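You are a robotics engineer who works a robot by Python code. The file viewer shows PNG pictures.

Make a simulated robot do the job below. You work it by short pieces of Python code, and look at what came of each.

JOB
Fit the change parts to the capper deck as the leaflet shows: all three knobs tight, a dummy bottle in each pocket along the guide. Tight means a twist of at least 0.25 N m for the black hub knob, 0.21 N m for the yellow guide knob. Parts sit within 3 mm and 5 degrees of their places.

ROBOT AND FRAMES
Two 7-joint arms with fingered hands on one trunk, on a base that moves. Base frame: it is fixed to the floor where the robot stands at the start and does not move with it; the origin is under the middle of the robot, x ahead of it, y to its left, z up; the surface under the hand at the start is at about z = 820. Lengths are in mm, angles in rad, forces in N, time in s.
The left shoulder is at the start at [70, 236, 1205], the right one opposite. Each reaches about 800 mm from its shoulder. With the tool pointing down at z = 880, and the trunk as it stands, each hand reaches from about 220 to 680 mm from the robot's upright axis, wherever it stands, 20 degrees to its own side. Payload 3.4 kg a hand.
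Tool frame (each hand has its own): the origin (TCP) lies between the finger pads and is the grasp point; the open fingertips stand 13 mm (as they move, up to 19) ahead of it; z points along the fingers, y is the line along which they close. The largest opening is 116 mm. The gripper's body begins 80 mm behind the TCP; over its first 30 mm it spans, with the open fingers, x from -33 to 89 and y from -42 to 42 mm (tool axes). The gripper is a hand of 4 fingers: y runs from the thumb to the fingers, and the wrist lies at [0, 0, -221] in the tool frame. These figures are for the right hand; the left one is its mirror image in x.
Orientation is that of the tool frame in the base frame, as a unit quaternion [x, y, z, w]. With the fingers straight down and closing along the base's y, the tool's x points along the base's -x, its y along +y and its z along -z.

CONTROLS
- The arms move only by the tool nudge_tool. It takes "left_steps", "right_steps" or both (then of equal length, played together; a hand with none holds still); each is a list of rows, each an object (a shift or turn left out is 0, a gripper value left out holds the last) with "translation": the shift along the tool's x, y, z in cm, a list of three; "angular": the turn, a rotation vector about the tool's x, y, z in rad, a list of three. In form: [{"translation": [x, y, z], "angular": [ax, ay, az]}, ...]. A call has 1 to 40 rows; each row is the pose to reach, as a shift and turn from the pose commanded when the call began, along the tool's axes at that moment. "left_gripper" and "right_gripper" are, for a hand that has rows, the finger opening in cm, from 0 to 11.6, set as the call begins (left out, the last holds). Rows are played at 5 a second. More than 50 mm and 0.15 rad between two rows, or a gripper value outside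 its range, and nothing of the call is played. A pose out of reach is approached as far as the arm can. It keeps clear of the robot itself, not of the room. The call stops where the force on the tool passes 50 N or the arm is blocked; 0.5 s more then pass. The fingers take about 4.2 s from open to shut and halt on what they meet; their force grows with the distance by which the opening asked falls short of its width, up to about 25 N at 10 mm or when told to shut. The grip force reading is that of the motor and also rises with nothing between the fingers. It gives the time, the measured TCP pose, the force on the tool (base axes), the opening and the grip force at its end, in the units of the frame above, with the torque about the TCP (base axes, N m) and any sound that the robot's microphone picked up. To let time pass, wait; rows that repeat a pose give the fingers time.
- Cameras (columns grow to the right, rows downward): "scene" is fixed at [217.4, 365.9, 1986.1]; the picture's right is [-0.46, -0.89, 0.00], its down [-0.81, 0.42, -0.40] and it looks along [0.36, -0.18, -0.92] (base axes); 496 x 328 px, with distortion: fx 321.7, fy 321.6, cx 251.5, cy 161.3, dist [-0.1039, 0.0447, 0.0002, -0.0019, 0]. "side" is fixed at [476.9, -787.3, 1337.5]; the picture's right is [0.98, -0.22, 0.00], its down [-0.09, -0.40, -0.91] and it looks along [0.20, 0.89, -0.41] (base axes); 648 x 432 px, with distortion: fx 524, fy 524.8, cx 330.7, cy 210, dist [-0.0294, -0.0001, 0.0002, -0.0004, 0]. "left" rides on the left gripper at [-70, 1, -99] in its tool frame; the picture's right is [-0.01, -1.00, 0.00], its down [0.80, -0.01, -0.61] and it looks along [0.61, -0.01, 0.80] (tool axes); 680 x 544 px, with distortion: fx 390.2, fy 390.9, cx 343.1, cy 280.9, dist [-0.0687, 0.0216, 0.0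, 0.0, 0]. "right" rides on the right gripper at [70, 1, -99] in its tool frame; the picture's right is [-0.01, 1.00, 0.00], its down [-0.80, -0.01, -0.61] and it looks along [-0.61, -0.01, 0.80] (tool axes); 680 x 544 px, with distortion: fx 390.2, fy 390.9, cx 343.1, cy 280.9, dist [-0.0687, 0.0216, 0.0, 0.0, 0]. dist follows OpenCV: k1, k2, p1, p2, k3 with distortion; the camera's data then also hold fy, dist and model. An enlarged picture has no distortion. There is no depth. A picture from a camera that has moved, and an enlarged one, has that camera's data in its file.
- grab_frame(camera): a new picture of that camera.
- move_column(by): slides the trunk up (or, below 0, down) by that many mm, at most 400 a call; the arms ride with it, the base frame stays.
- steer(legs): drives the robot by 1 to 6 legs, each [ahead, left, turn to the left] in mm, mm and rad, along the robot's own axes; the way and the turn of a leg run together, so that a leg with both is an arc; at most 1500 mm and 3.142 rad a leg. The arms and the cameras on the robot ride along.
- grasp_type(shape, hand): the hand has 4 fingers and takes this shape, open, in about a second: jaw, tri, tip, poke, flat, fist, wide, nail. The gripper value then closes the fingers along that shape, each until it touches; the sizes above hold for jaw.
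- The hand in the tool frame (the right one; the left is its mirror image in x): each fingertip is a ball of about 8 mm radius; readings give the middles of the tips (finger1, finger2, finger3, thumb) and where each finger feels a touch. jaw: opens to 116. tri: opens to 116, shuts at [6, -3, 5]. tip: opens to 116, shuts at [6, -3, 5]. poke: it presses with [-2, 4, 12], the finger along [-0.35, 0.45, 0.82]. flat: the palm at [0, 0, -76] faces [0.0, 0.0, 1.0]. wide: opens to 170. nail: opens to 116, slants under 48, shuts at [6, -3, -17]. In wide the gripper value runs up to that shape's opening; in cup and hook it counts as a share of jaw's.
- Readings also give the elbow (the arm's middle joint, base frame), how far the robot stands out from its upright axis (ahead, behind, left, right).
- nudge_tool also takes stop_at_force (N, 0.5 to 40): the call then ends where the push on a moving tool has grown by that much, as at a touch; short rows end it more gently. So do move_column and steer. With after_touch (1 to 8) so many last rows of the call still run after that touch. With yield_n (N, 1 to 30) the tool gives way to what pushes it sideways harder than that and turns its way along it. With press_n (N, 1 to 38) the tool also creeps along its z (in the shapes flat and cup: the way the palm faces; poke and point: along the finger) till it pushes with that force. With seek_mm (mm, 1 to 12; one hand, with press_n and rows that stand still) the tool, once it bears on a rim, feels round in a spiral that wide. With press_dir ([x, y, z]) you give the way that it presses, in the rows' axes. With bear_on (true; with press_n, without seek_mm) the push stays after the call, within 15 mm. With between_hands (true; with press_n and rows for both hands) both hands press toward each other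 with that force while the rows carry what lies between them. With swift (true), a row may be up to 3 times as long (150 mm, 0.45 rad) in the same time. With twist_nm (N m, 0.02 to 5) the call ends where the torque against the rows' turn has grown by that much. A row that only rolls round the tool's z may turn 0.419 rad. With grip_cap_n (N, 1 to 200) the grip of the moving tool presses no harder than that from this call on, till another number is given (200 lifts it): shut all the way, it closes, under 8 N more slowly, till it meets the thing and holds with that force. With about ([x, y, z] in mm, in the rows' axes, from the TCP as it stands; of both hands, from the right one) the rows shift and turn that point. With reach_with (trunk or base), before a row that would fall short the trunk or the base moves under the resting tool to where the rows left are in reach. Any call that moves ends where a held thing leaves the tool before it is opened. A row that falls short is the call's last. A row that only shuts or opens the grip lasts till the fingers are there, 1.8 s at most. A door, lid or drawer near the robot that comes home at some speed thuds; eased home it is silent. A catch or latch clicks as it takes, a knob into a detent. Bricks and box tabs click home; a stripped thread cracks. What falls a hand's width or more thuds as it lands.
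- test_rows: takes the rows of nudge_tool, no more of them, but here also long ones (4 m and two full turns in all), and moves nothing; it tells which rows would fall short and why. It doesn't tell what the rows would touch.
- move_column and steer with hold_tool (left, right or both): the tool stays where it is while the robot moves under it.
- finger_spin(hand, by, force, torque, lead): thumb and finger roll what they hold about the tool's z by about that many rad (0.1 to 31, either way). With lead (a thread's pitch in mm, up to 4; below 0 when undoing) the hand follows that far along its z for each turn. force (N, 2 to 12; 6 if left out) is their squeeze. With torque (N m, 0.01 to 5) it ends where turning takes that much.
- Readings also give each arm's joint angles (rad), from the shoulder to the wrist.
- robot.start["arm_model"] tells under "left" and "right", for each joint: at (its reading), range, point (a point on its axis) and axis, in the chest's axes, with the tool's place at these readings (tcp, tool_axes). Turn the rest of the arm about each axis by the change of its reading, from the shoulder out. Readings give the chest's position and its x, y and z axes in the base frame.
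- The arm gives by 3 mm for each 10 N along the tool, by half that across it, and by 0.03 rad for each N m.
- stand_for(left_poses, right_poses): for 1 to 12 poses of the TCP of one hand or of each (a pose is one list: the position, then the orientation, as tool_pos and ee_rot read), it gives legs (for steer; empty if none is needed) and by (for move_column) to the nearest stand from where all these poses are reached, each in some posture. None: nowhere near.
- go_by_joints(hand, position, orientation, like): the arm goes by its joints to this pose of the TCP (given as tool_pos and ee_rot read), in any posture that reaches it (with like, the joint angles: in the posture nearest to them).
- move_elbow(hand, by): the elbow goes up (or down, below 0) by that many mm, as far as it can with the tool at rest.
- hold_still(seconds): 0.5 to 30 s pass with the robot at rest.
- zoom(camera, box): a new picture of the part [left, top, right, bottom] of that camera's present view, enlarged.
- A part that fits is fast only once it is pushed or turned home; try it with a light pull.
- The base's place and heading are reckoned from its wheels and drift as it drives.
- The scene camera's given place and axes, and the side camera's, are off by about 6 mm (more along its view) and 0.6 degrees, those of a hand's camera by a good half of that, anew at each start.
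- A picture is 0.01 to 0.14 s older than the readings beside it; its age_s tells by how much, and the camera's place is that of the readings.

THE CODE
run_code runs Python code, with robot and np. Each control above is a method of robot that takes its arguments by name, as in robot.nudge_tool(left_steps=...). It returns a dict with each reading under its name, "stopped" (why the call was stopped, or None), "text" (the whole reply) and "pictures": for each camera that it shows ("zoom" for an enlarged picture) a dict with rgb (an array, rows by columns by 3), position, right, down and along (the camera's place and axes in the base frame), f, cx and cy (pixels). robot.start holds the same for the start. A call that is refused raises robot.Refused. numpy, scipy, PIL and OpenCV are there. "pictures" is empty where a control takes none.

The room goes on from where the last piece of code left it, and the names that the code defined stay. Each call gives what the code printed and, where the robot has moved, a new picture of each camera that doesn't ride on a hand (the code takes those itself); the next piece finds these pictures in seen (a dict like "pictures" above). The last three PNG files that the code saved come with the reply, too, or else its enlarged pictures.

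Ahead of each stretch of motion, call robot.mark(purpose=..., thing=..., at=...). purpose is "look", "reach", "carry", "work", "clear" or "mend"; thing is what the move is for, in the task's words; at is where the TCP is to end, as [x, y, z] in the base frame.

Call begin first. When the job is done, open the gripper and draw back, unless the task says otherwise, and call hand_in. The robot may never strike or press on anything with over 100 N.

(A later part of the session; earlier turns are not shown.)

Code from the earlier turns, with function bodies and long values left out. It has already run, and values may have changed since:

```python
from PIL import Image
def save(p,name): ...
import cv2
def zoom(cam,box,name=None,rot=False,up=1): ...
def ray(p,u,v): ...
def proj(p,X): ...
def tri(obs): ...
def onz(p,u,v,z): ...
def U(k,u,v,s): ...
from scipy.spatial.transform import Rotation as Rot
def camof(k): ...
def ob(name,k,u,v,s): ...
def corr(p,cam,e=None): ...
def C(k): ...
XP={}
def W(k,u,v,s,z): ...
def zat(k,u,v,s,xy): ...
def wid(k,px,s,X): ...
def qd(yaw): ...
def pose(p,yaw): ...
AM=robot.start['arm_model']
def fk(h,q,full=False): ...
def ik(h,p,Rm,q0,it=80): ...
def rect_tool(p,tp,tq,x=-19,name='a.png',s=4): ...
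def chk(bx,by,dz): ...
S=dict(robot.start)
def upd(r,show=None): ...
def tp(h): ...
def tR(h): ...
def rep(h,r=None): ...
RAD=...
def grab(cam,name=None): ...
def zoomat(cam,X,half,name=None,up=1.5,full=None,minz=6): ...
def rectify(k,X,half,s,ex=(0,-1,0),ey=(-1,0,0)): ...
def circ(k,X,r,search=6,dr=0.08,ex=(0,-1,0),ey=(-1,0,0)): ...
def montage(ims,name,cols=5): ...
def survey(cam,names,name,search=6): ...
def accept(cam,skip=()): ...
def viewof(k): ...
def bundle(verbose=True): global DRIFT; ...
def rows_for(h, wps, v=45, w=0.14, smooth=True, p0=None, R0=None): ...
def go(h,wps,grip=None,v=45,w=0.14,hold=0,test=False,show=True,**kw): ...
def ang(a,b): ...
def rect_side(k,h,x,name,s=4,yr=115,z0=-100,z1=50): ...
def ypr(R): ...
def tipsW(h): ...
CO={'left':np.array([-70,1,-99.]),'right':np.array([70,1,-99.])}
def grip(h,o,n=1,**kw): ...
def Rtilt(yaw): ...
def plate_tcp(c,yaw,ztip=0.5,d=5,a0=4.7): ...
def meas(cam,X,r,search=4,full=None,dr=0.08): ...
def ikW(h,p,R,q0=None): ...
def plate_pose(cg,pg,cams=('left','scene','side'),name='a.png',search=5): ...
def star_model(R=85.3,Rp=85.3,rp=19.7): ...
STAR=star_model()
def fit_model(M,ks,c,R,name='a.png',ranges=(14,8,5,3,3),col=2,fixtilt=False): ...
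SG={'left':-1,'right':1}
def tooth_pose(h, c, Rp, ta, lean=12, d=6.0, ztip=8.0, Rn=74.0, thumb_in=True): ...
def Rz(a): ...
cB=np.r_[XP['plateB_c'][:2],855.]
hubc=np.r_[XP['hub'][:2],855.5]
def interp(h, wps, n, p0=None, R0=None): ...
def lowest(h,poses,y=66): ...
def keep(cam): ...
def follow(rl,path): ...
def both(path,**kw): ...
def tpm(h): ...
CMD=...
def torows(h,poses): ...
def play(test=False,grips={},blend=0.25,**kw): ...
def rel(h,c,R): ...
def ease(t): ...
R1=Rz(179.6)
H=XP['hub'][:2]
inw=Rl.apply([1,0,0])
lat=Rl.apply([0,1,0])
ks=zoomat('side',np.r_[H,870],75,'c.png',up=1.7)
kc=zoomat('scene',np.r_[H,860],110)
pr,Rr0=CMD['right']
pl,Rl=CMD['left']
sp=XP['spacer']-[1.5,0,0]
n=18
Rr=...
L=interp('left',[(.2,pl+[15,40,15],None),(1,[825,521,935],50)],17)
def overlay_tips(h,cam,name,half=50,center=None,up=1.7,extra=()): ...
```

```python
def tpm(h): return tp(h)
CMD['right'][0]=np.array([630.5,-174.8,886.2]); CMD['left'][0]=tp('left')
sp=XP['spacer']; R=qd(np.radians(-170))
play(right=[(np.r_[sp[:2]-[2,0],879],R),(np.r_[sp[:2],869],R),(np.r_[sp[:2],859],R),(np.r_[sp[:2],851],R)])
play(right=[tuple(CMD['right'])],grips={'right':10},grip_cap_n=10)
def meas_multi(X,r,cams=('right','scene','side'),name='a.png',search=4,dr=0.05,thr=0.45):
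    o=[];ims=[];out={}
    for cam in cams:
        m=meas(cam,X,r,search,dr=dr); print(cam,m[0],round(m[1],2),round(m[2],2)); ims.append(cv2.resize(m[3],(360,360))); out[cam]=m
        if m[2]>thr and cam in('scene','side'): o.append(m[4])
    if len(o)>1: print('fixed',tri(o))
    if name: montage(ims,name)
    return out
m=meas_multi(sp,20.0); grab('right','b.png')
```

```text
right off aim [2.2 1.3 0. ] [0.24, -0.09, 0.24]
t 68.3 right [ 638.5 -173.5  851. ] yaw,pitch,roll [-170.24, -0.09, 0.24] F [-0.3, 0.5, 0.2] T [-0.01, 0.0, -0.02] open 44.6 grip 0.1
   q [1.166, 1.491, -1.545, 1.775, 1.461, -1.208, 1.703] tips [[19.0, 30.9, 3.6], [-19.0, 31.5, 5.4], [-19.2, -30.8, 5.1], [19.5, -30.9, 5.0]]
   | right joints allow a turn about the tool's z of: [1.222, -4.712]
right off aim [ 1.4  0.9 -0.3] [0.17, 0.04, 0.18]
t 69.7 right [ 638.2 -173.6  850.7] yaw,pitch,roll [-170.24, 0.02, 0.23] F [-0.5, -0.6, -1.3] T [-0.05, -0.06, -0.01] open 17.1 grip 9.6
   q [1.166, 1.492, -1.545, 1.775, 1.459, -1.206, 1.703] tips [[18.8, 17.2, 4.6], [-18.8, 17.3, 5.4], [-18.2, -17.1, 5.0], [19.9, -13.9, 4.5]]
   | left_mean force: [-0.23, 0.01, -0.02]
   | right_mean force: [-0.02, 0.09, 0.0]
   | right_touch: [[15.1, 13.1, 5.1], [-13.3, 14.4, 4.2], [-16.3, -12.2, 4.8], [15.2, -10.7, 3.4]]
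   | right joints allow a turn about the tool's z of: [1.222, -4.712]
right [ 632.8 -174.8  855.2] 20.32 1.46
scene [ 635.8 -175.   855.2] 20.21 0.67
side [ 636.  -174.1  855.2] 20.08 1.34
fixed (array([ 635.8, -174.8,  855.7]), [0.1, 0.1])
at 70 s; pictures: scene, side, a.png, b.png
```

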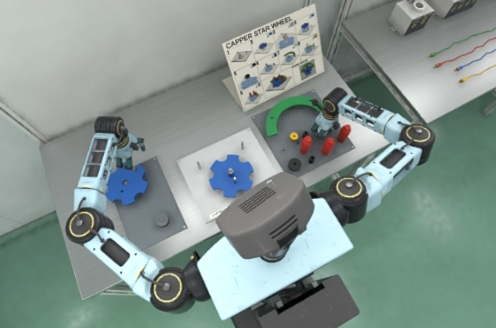

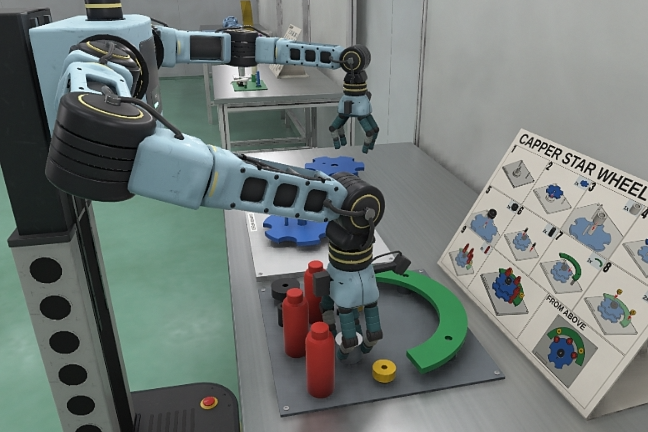

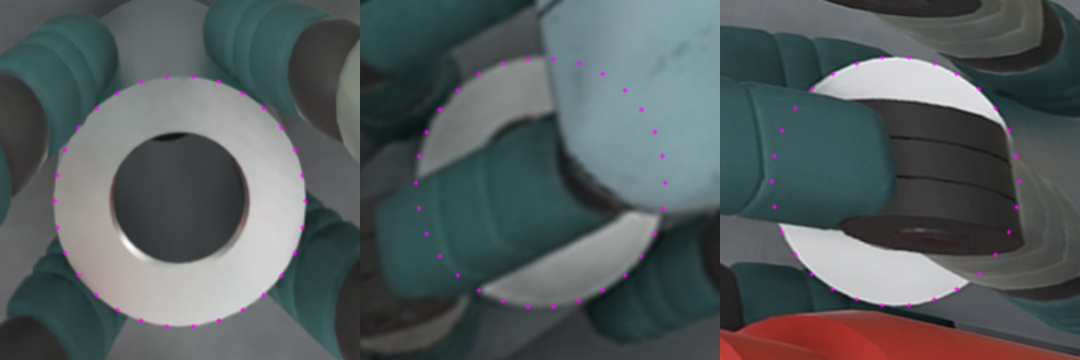

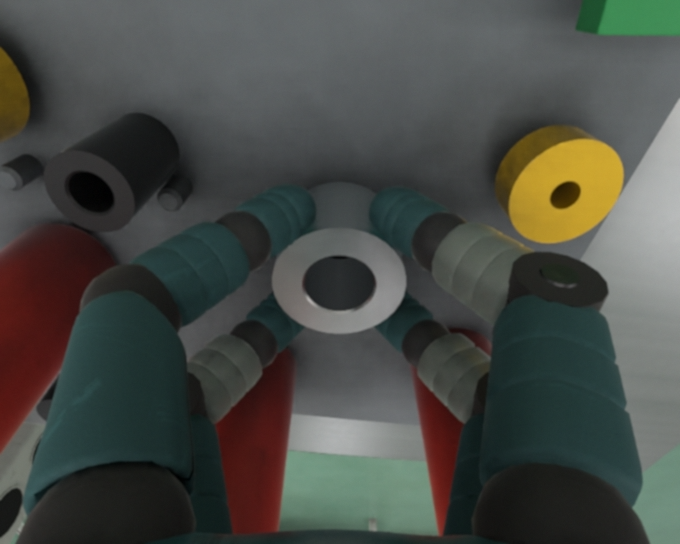

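```python
RAD['slv1']=RAD['slv2']=11.0; RAD['yel1']=RAD['yel2']=16.1
survey('right',['slv2','yel2'],'a.png',5); accept('right')
bundle(['spacer','hub','slv2','yel2','studL'])
H=XP['hub'][:2]
p0,R=CMD['right']; off=p0-np.r_[XP['spacer'][:2]-[.5,0],XP['spacer'][2]]; print(off)
top=np.r_[H,952]+off
n=16
Rr=interp('right',[(1/n,p0+[0,0,8],None),(2/n,p0+[3,0,30],None),(3/n,p0+[14,0,68],None),(4/n,p0+[30,12,102],None),(5/n,p0+[40,48,116],None),(13/n,top+[8,-40,14],None),(14/n,top+[2,-12,10],None),(15/n,top+[0,0,4],None),(1,top,None)],n)
if play(test=True,right=Rr+[(top-[0,0,70],R)]):
    robot.mark(purpose='carry',thing='spacer',at=(np.r_[H,886]+off).tolist())
    play(right=Rr)
    m=meas_multi(np.r_[H,tp('right')[2]+4.7],20.0); grab('right','b.png')
    zoomat('side',np.r_[H,925],45,'c.png')
```

```text
right slv2 [-2.2  1.   0. ] 11.12 0.84
right yel2 [-1.8  0.   0. ] 16.11 1.33
scene [-2.4 -2.2  7.6 -6.9  5.2  1.4] [2.1 2.5 1.8 2.  1.7 1. ]
side [-3.  -1.5  5.5  3.8 -1.3  3.1] [1.2 1.3 1.7 0.8 1.  1. ]
left [-0.6  2.8 -0.7 -3.3 -3.3  1. ] [0.6 0.9 1.  1.7 1.4 1.6]
right [ 0.3 -0.7  0.1  1.9  3.1  1.3] [0.6 0.8 1.  1.7 1.5 1.3]
studL [722.3 323.9 893.1] [0.3 0.4 1. ]
yel2 [ 670.  -234.2  847. ] [0.6 0.6 1. ]
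slv2 [ 655.9 -108.   859.8] [0.5 0.5 1.1]
spacer [ 634.8 -174.6  855.8] [0.6 0.5 1.1]
hub [634.  231.9 915.1] [0.4 0.5 1.1]
drift [-1.2 -1.3 -1.3] cost 21.1 172
[ 2.9  0.3 -4.9]
every row is in reach
right off aim [ 0.3 -0.4 -0.6] [-0.11, -0.01, 0.0]
t 74.4 right [637.2 231.8 946.5] yaw,pitch,roll [-170.24, 0.01, 0.11] F [0.2, 0.7, -1.1] T [-0.02, 0.01, 0.01] open 17.0 grip 9.6
   q [1.36, 0.494, -1.463, 1.93, 1.396, -1.639, 2.82] tips [[18.3, 16.6, 4.3], [-18.8, 17.3, 5.4], [-18.2, -17.1, 5.0], [18.5, -15.0, 3.9]]
   | right_touch: [[14.7, 12.4, 3.9], [-14.9, 14.2, 4.6], [-15.8, -13.1, 5.3], [14.4, -11.5, 3.7]]
   | right joints allow a turn about the tool's z of: [0.175, -5.76]
right [631.9 230.5 951.2] 20.5 1.06
scene [634.7 231.1 951.2] 19.23 0.29
side [637.3 233.4 951.2] 19.0 0.5
at 74 s; pictures: scene, side, a.png, b.png, c.png
```

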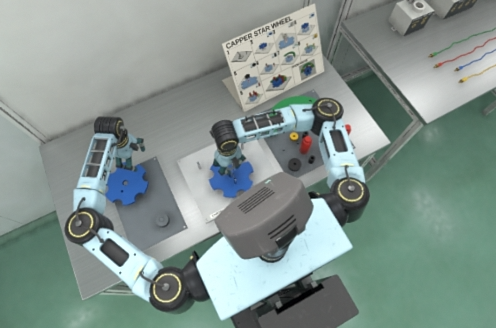

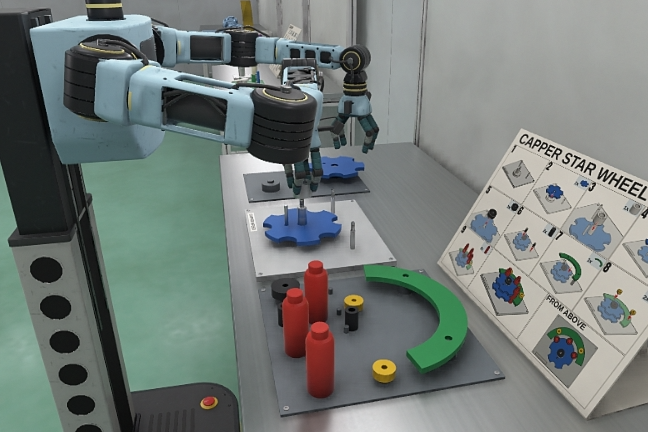

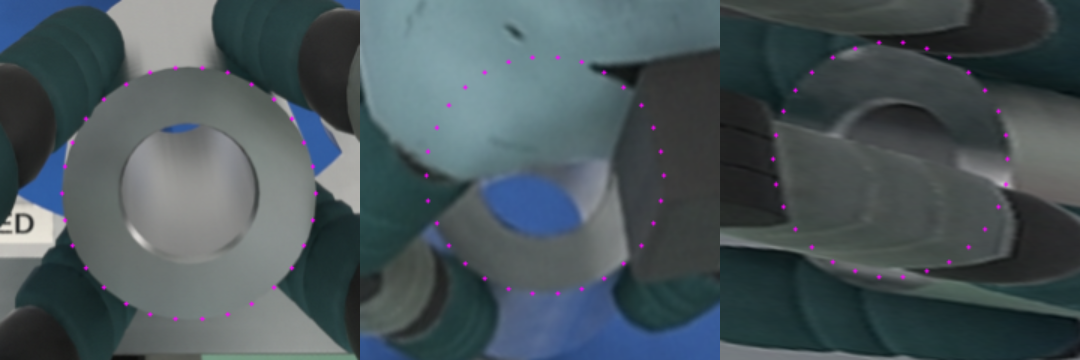

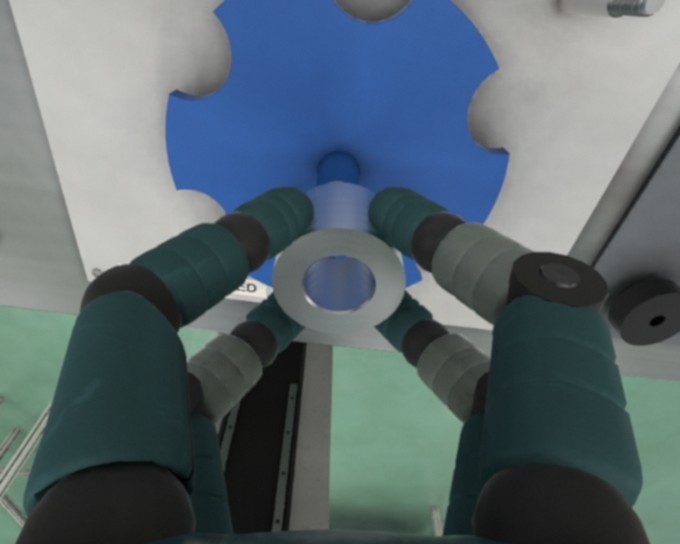

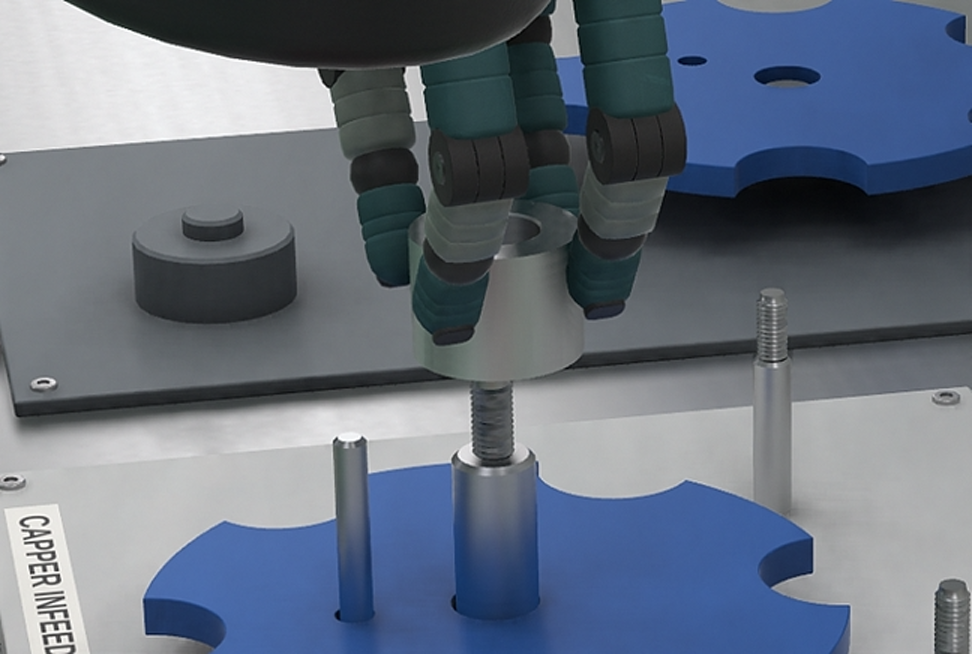

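```python
kr=keep('right'); cr,Rr_=fit_model(STAR,[kr],np.r_[H,855.6],Rz(179.6),None)
lat=tR('right').apply([0,1,0]); dl=(cr-m['right'][0])@lat; print('lateral',dl)
p0,R=CMD['right']; p1=p0+[-1.7,0,0]+lat*np.clip(dl,-1.5,1.5)*[0,1,0]
r=play(right=[(p1-[0,0,z],R) for z in (2,8,16,23,27,32,40,48,56,62,65,66.5)],stop_at_force=4)
m=meas_multi(np.r_[H,tp('right')[2]+4.7],20.0); grab('right','b.png')
zoomat('side',np.r_[H,885],45,'c.png')
```

```text
centre [631.2 231.4 856.5] tilt 0.0 toward -179 angle 179.4 n [146] med px 0.25
lateral -0.8316586917201271
right off aim [-0.2 -0.6  0.4] [-0.08, -0.12, 0.0]
t 78.1 right [635.1 232.3 880.9] yaw,pitch,roll [-170.24, -0.1, 0.12] F [-1.9, 1.3, -0.3] T [-0.04, -0.01, 0.0] open 17.7 grip 9.8
   q [1.264, 0.485, -1.562, 1.878, 1.269, -1.524, 2.798] tips [[18.3, 16.6, 4.3], [-19.2, 17.2, 4.1], [-18.8, -16.5, 4.1], [18.5, -15.0, 3.9]]
   | right_touch: [[15.0, 12.6, 3.9], [-14.0, 14.4, 3.9], [-16.0, -13.1, 3.9], [16.1, -11.5, 4.0]]
   | right joints allow a turn about the tool's z of: [0.175, -5.76]
right [630.  231.  885.6] 20.59 1.29
scene [634.9 231.6 885.6] 19.69 0.28
side [635.3 235.8 885.6] 19.93 0.62
at 78 s; pictures: scene, side, a.png, b.png, c.png
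```

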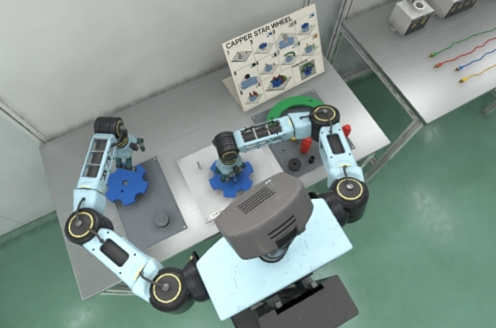

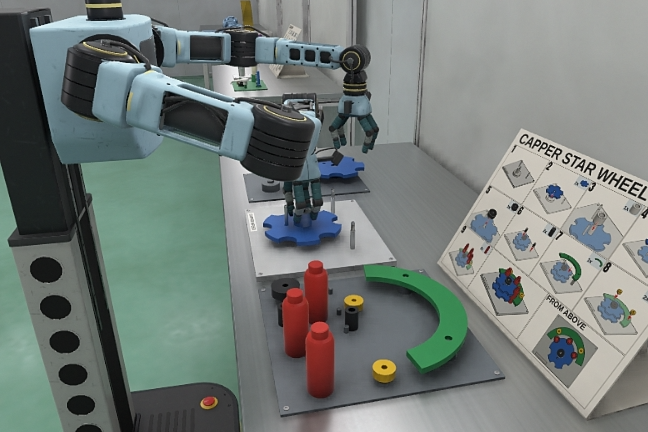

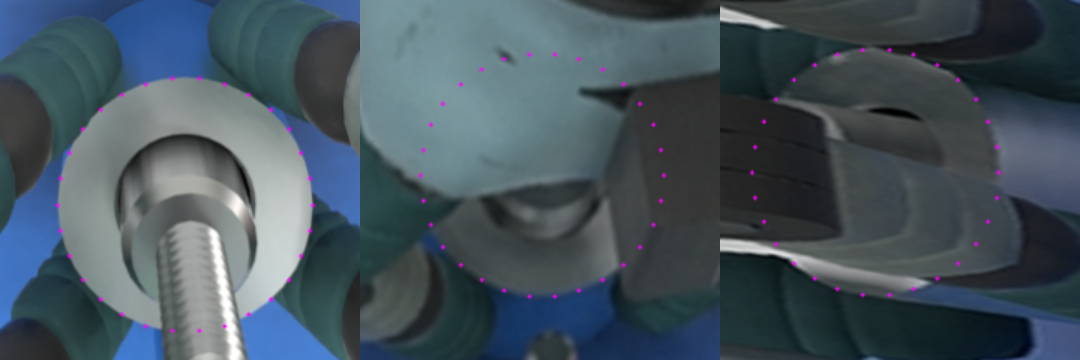

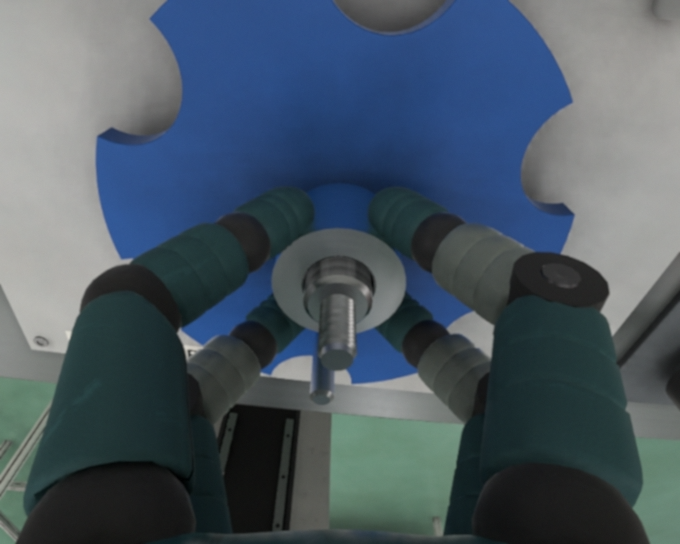

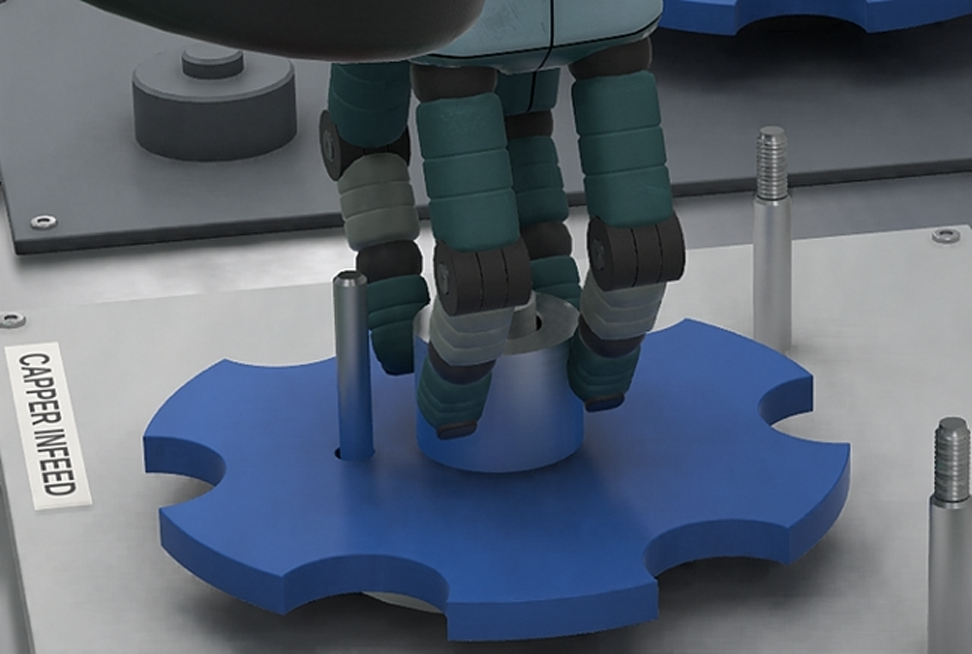

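```python
survey('right',['hub','pin','dk_nl'],'a.png',6); accept('right')
LOG=[]
def logdiff(h): 
    d=grab(h)['position']-tR(h).apply(CO[h])-tp(h); LOG.append((h,ypr(tR(h))[0],d)); print(h,'cam-tp',round(LOG[-1][1]),d)
logdiff('right');logdiff('left')
pr,Rr0=CMD['right'];pl,Rl=CMD['left']
robot.mark(purpose='clear',thing='spacer',at=(pr+[0,0,60]).tolist())
play(right=[(pr,Rr0)],grips={'right':34})
sh=np.array([25,105,0]); cB=np.r_[XP['plateB_c'][:2],855.6]; aB=ang(XP['plateB_c'],XP['plateB_p'])
gR,RR=tooth_pose('right',cB,Rz(aB),90,lean=8,d=7.5,ztip=5); gL,RL=tooth_pose('left',cB,Rz(aB),270,lean=0,d=7.5,ztip=5,thumb_in=False)
n=10
Rr=interp('right',[(1/n,pr+[0,0,12],None),(2/n,pr+[0,0,40],None),(3/n,pr+[2,5,62],None),(9/n,gR-sh+[-4,-12,50],RR),(1,gR-sh+[0,0,42],None)],n)
L=interp('left',[(1,gL-sh+[0,0,42],RL)],n)
print(lowest('right',Rr,35),[np.round(p[:2]) for p,_ in Rr])
```

```text
right hub [-3.9 -0.5  0. ] 4.02 0.97
right pin [-4.1 -0.8  0. ] 2.81 0.68
right dk_nl [-3.1 -0.5  0. ] 3.72 0.55
right cam-tp -170 [-1.7 -0.7  0.5]
left cam-tp 50 [ 1.3  1.2 -0.4]
right off aim [ 0.  -0.7 -0.2] [-0.07, 0.02, -0.0]
t 79.5 right [635.3 232.1 880.4] yaw,pitch,roll [-170.24, 0.01, 0.11] F [-0.7, 0.0, -0.6] T [-0.04, 0.0, -0.02] open 34.7 grip 0.0
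   q [1.262, 0.485, -1.562, 1.878, 1.267, -1.522, 2.798] tips [[18.3, 25.0, 3.9], [-19.0, 25.1, 5.1], [-19.2, -25.3, 4.9], [17.8, -24.9, 4.6]]
   | left_mean force: [0.07, 0.01, 0.14]
   | right_mean force: [-0.69, 0.35, -0.01]
   | right joints allow a turn about the tool's z of: [0.175, -5.76]
[876, 904, 926, 918, 911, 903, 896, 889, 881, 873] [array([635., 233.]), array([635., 233.]), array([637., 238.]), array([648., 266.]), array([658., 295.]), array([668., 324.]), array([679., 352.]), array([689., 381.]), array([699., 410.]), array([703., 422.])]
at 79 s; pictures: scene, side, a.png
```

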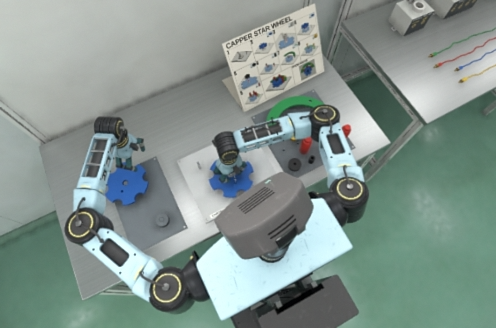

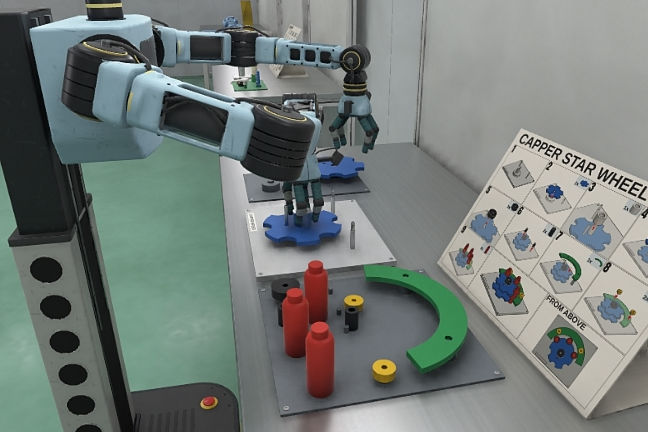

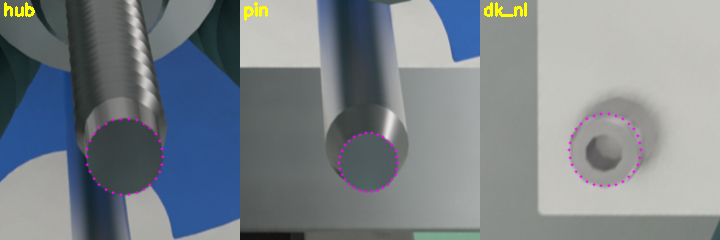

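```python
Rr=interp('right',[(1/n,pr+[0,0,12],None),(2/n,pr+[0,0,40],None),(3/n,pr+[2,5,62],None),(9/n,gR-sh+[-4,-12,72],RR),(1,gR-sh+[0,0,48],None)],n)
L=interp('left',[(1,gL-sh+[0,0,48],RL)],n)
print(lowest('right',Rr,35))
if play(test=True,left=L,right=Rr):
    robot.mark(purpose='reach',thing='second star wheel plate',at=gR.tolist())
    play(left=L,right=Rr,grips={'right':64})
    logdiff('right');logdiff('left')
    before={h:(tp(h),tR(h)) for h in CMD}; b0=np.array(S['robot x, y, heading'])
    r=upd(robot.steer(legs=[[25,105,0]])); b1=np.array(S['robot x, y, heading']); print(b0,b1,b1[2])
    for h in CMD:
        Rb=Rot.from_euler('z',b1[2]-b0[2]); CMD[h]=[Rb.apply(CMD[h][0]-np.r_[b0[:2],0])+np.r_[b1[:2],0],Rb*CMD[h][1]]; rep(h); print(CMD[h][0]); logdiff(h)
    kr=keep('right');kl=keep('left');ks=zoomat('side',cB,70);kc=zoomat('scene',cB,110)
    cr,Rr_=fit_model(STAR,[kr],cB,Rz(aB),'a.png',ranges=(20,12,6,3,3))
    cl,Rl_=fit_model(STAR,[kl],cB,Rz(aB),'b.png',ranges=(20,12,6,3,3))
    cs,Rs_=fit_model(STAR,[ks,kc],cB,Rz(aB),'c.png')
```

```text
[876, 904, 926, 922, 918, 914, 910, 907, 903, 879]
every row is in reach
left off aim [ 0.4  1.  -1.5] [0.16, 0.2, -0.06]
t 82.0 left [823.8 565.4 899.6] yaw,pitch,roll [50.05, 0.2, 0.16] F [0.3, 0.1, -0.2] T [0.01, -0.01, 0.03] open 64.3 grip 0.1
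   q [1.388, 0.695, -1.525, 1.122, -1.665, 1.442, -0.264] tips [[-19.1, 40.0, 4.8], [19.2, 40.2, 4.7], [18.9, -40.3, 5.2], [-19.3, -40.2, 5.1]]
right off aim [ 3.1 -0.   1.2] [-0.05, -0.05, 0.2]
t 82.0 right [706.6 421.5 899.6] yaw,pitch,roll [-130.21, 7.95, -0.02] F [0.0, -0.2, -0.2] T [0.0, -0.02, 0.0] open 63.3 grip 0.1
   q [1.337, -0.178, -1.553, 1.089, 1.281, -1.388, 1.979] tips [[19.0, 38.7, 3.8], [-18.7, 40.3, 5.6], [-18.7, -39.5, 4.5], [18.3, -40.0, 5.0]]
   | left joints allow a turn about the tool's z of: [2.618, -3.316]
   | right joints allow a turn about the tool's z of: [1.047, -4.887]
right cam-tp -130 [-1.   1.6 -0.4]
left cam-tp 50 [2.6 0.  0.1]
[242.5 276.8  -0. ] [270.6 379.8  -0. ] -0.002
t 83.9 left [851.9 667.6 900.6] yaw,pitch,roll [49.95, 0.3, 0.11] F [0.1, -0.2, -0.4] T [0.01, -0.03, -0.01] open 64.3 grip 0.0
   q [1.389, 0.695, -1.525, 1.122, -1.665, 1.443, -0.265] tips [[-19.1, 40.0, 4.8], [19.2, 40.2, 4.7], [18.9, -40.3, 5.2], [-19.3, -40.2, 5.1]]
[851.3 668.2 900.7]
left cam-tp 50 [ 0.6 -0.8 -0.6]
t 83.9 right [734.  524.5 898.3] yaw,pitch,roll [-130.48, 8.11, -0.21] F [0.0, 0.3, 0.1] T [0.0, 0.02, 0.01] open 63.3 grip 0.1
   q [1.335, -0.176, -1.555, 1.091, 1.279, -1.384, 1.981] tips [[19.0, 38.7, 3.8], [-18.7, 40.3, 5.6], [-18.7, -39.5, 4.5], [18.3, -40.0, 5.0]]
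[732.2 525.  898.7]
right cam-tp -130 [-0.2 -0.6 -0.5]
centre [787.1 598.3 855.2] tilt 0.8 toward 143 angle 140.2 n [114] med px 0.21
centre [788.5 598.8 855.1] tilt 0.1 toward -140 angle 140.0 n [270] med px 0.25
centre [788.6 597.9 855.9] tilt 0.1 toward 174 angle 140.0 n [241, 166] med px 0.26
at 84 s; pictures: scene, side, a.png, b.png, c.png
```

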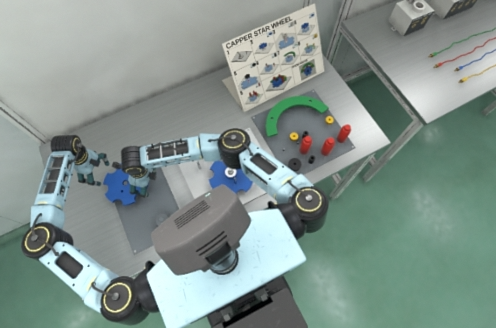

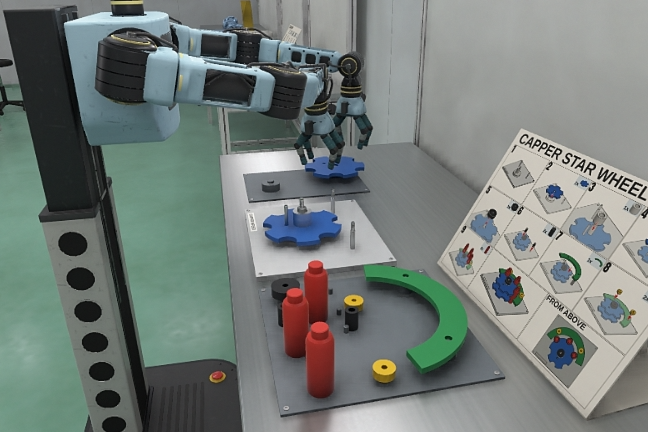

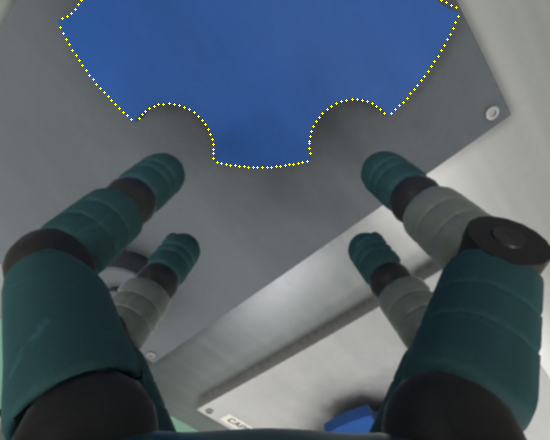

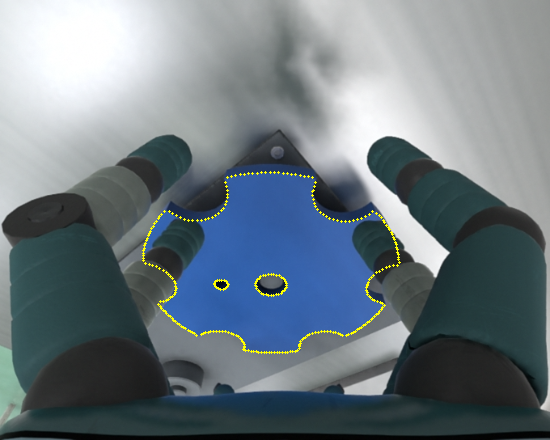

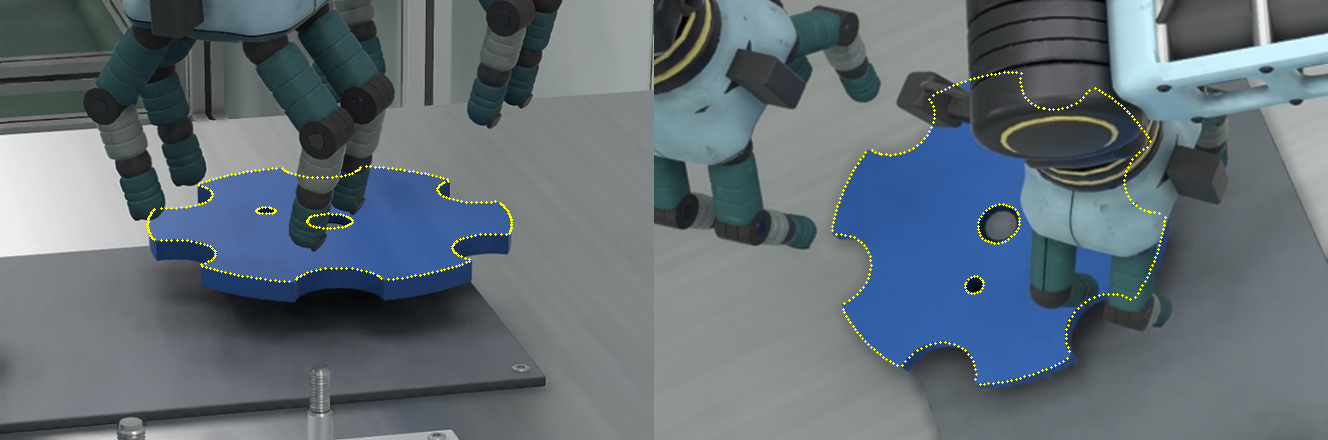

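```python
CMD['right'][0]=np.array([733.8,524.4,898.4]); CMD['left'][0]=np.array([852,667.5,900.5])
gR,RR=tooth_pose('right',np.array([788.2,598.5,855.4]),Rz(140),90,lean=8,d=7.5,ztip=5); gL,RL=tooth_pose('left',np.array([788.5,598.5,855.3]),Rz(140),270,lean=0,d=7.5,ztip=5,thumb_in=False)
L=interp('left',[(.5,gL+[0,0,20],RL),(.75,gL+[0,0,8],RL),(1,gL,RL)],4);Rr=interp('right',[(.5,gR+[0,0,20],RR),(.75,gR+[0,0,8],RR),(1,gR,RR)],4)
if play(test=True,left=L,right=Rr):
    r=play(left=L,right=Rr)
    if abs(S['left_ft_force'][2])<3 and abs(S['right_ft_force'][2])<3:
        play(left=[tuple(CMD['left'])],right=[tuple(CMD['right'])],grips={'left':0,'right':25},grip_cap_n=14)
    kr=keep('right');kl=keep('left');ks=zoomat('side',cB,70);kc=zoomat('scene',cB,110)
    cr,Rr_=fit_model(STAR,[kr],cB,Rz(aB),'a.png')
    cl,Rl_=fit_model(STAR,[kl],cB,Rz(aB),'b.png')
    cs,Rs_=fit_model(STAR,[ks,kc],cB,Rz(aB),'c.png')
    print(Rl_.inv().apply(tipsW('left')-cl),Rr_.inv().apply(tipsW('right')-cr))
```

```text
every row is in reach
left off aim [ 1.5 -1.5  0. ] [0.06, 0.41, 0.05]
t 85.9 left [849.8 668.2 852.8] yaw,pitch,roll [49.95, 0.41, 0.06] F [0.4, 0.3, -0.1] T [-0.01, 0.01, 0.01] open 64.3 grip 0.0
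   q [1.307, 0.665, -1.543, 1.063, -1.686, 1.351, -0.286] tips [[-19.1, 40.0, 4.8], [19.2, 40.2, 4.7], [18.9, -40.3, 5.2], [-19.3, -40.2, 5.1]]
right off aim [-0.1 -1.1  0.9] [-0.33, -0.04, 0.44]
t 85.9 right [728.  525.8 851.1] yaw,pitch,roll [-130.48, 7.96, -0.26] F [-0.5, 0.4, -0.6] T [-0.02, 0.0, -0.03] open 63.3 grip 0.0
   q [1.246, -0.197, -1.602, 1.037, 1.22, -1.307, 1.972] tips [[19.0, 38.7, 3.8], [-18.7, 40.3, 5.6], [-18.7, -39.5, 4.5], [18.3, -40.0, 5.0]]
   | left joints allow a turn about the tool's z of: [2.618, -3.316]
   | right joints allow a turn about the tool's z of: [1.047, -4.887]
left off aim [ 0.8 -1.1 -1.1] [0.05, 0.31, 0.04]
t 91.1 left [849.5 668.3 851.7] yaw,pitch,roll [49.95, 0.41, 0.06] F [-1.2, 0.6, -0.4] T [0.02, 0.02, -0.05] open 10.2 grip 3.1
   q [1.309, 0.667, -1.543, 1.07, -1.686, 1.353, -0.283] tips [[-18.7, 8.4, 4.2], [19.7, 28.7, 4.9], [18.4, -29.2, 4.8], [-19.9, -3.7, 4.1]]
right off aim [-0.1 -0.8  0.6] [-0.25, -0.03, 0.33]
t 91.1 right [728.  525.8 851. ] yaw,pitch,roll [-130.48, 7.96, -0.26] F [0.2, 0.6, 0.1] T [-0.02, -0.03, -0.05] open 33.6 grip 14.5
   q [1.246, -0.197, -1.604, 1.037, 1.22, -1.309, 1.974] tips [[19.7, 27.5, 4.7], [-19.3, 7.2, -1.3], [-18.8, -7.6, -0.8], [17.9, -26.9, 4.3]]
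   | left_mean force: [-0.11, 0.09, 0.09]
   | left_touch: [-, [18.9, 22.8, 4.8], [19.4, -22.4, 5.1], -]
   | right_mean force: [0.09, -0.05, 0.0]
   | right_touch: [[20.2, 22.6, 4.6], -, -, [18.7, -22.1, 5.2]]
   | left joints allow a turn about the tool's z of: [2.618, -3.316]
   | right joints allow a turn about the tool's z of: [1.047, -4.887]
centre [787.9 595.3 856.1] tilt 0.9 toward -22 angle 139.9 n [64] med px 0.16
centre [787.7 597.7 856.3] tilt 0.6 toward -2 angle 140.0 n [140] med px 0.28
centre [789.3 597.4 856.1] tilt 0.4 toward -12 angle 140.0 n [159, 193] med px 0.28
[[   6.4 -112.5   -8.2]
 [  26.7  -74.1   -9.1]
 [ -31.2  -75.4   -8.5]
 [  -5.7 -113.7   -8. ]] [[-26.8  71.7  -6.8]
 [ -6.3 111.   -6.8]
 [  8.5 110.4  -7.6]
 [ 27.6  73.2  -7.7]]
at 91 s; pictures: scene, side, a.png, b.png, c.png
```

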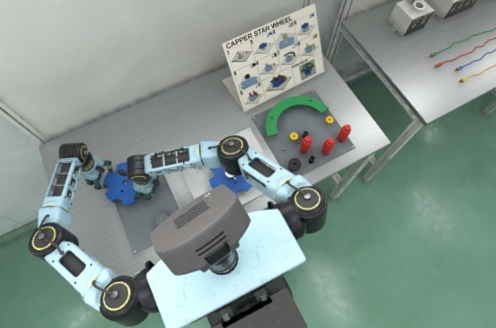

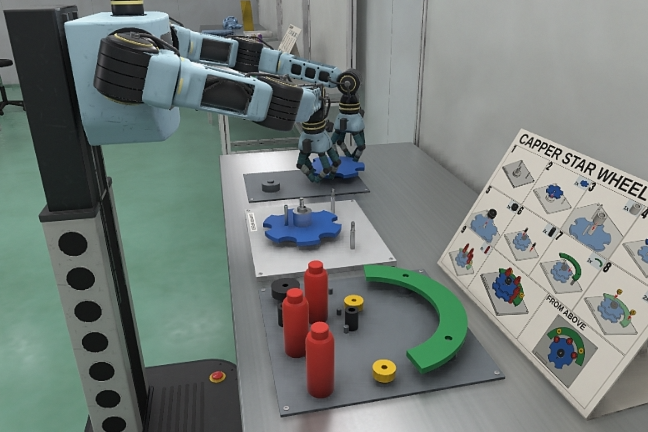

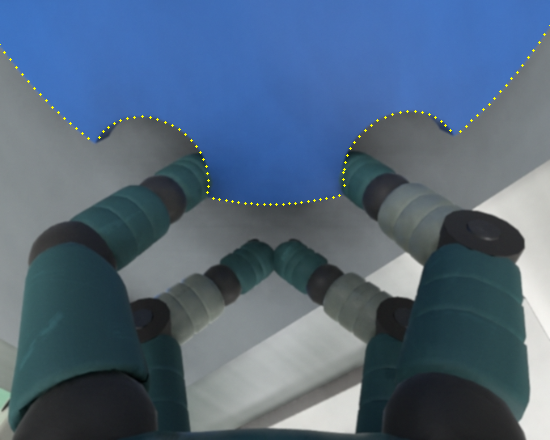

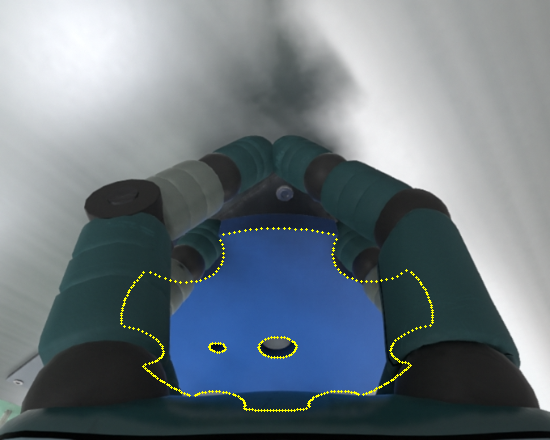

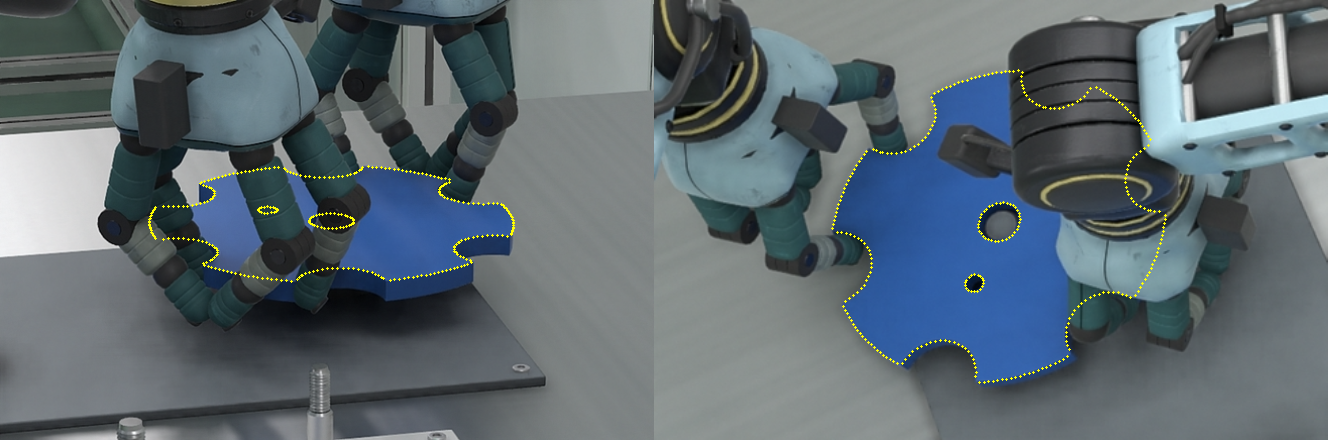

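```python
c0=np.array([789.3,597.4,856.1]);a0=140.0
RL_={h:rel(h,c0,Rz(a0)) for h in('left','right')}
n=24;path=[(c0+[0,0,z],Rz(a0)) for z in (3,9)]
for i in range(1,n+1):
    t=i/n;f=ease((t-.02)/.98)
    path.append((np.r_[c0[:2]+(H-c0[:2])*f,865+(948-865)*np.sin(min(t/.36,1)*np.pi/2)-17*ease((t-.83)/.17)],Rz(a0+(179.6-a0)*f)))
print([(np.round(p).tolist()) for p,_ in follow(RL_['right'],path)][::2])
if both(path+[(np.r_[H,896],path[-1][1])],test=True):
    robot.mark(purpose='carry',thing='second star wheel plate',at=follow(RL_['right'],[(np.r_[H,896],Rz(179.6))])[0][0].tolist())
    both(path)
    c1,R1=path[-1]
    kr=keep('right');kl=keep('left')
    ks=zoomat('side',c1-[0,0,15],65,'c.png',up=1.7);kc=zoomat('scene',c1,100)
    cr,Rr_=fit_model(STAR,[kr],c1,R1,None)
    cl,Rl_=fit_model(STAR,[kl],c1,R1,'a.png')
    cs,Rs_=fit_model(STAR,[ks,kc],c1,R1,'b.png')
```

```text
[[728.0, 526.0, 854.0], [728.0, 526.0, 874.0], [725.0, 513.0, 903.0], [718.0, 487.0, 925.0], [709.0, 450.0, 939.0], [698.0, 406.0, 942.0], [686.0, 358.0, 942.0], [674.0, 308.0, 942.0], [662.0, 261.0, 942.0], [651.0, 217.0, 942.0], [643.0, 181.0, 942.0], [636.0, 155.0, 940.0], [633.0, 140.0, 928.0]]
every row is in reach
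left off aim [-1.2 -0.7 -1. ] [0.05, 0.06, 0.23]
t 99.7 left [633.  324.4 926.4] yaw,pitch,roll [89.35, 0.24, 0.08] F [0.1, -2.0, -0.6] T [-0.01, 0.01, 0.0] open 11.7 grip 3.0
   q [1.375, 0.166, -1.56, 1.754, -1.768, 1.576, 1.578] tips [[-18.7, 8.4, 4.2], [19.7, 28.7, 4.9], [18.4, -29.2, 4.8], [-19.9, -3.7, 4.1]]
right off aim [-1.5  0.1 -2.2] [0.13, 0.13, 0.38]
t 99.7 right [630.6 138.3 923.3] yaw,pitch,roll [-90.97, 8.11, 0.07] F [0.7, 1.8, -0.5] T [-0.05, -0.03, -0.06] open 33.6 grip 13.8
   q [1.269, 1.333, -1.464, 2.258, 1.482, -1.356, 0.93] tips [[19.7, 27.5, 4.7], [-19.3, 7.2, -1.3], [-18.8, -7.6, -0.8], [17.9, -26.9, 4.3]]
   | left_touch: [-, [19.2, 23.8, 5.1], [19.2, -21.6, 5.6], -]
   | right_touch: [[18.8, 23.1, 3.6], -, -, [16.8, -22.2, 4.1]]
   | left joints allow a turn about the tool's z of: [4.538, -1.396]
   | right joints allow a turn about the tool's z of: [1.92, -3.84]
centre [630.7 232.8 928.5] tilt 1.5 toward 16 angle 179.2 n [70] med px 0.22
centre [630.9 231.8 929.2] tilt 1.0 toward 23 angle 179.3 n [143] med px 0.26
centre [631.  232.9 929.1] tilt 0.8 toward 10 angle 179.4 n [153, 205] med px 0.46
at 100 s; pictures: scene, side, c.png, a.png, b.png
```

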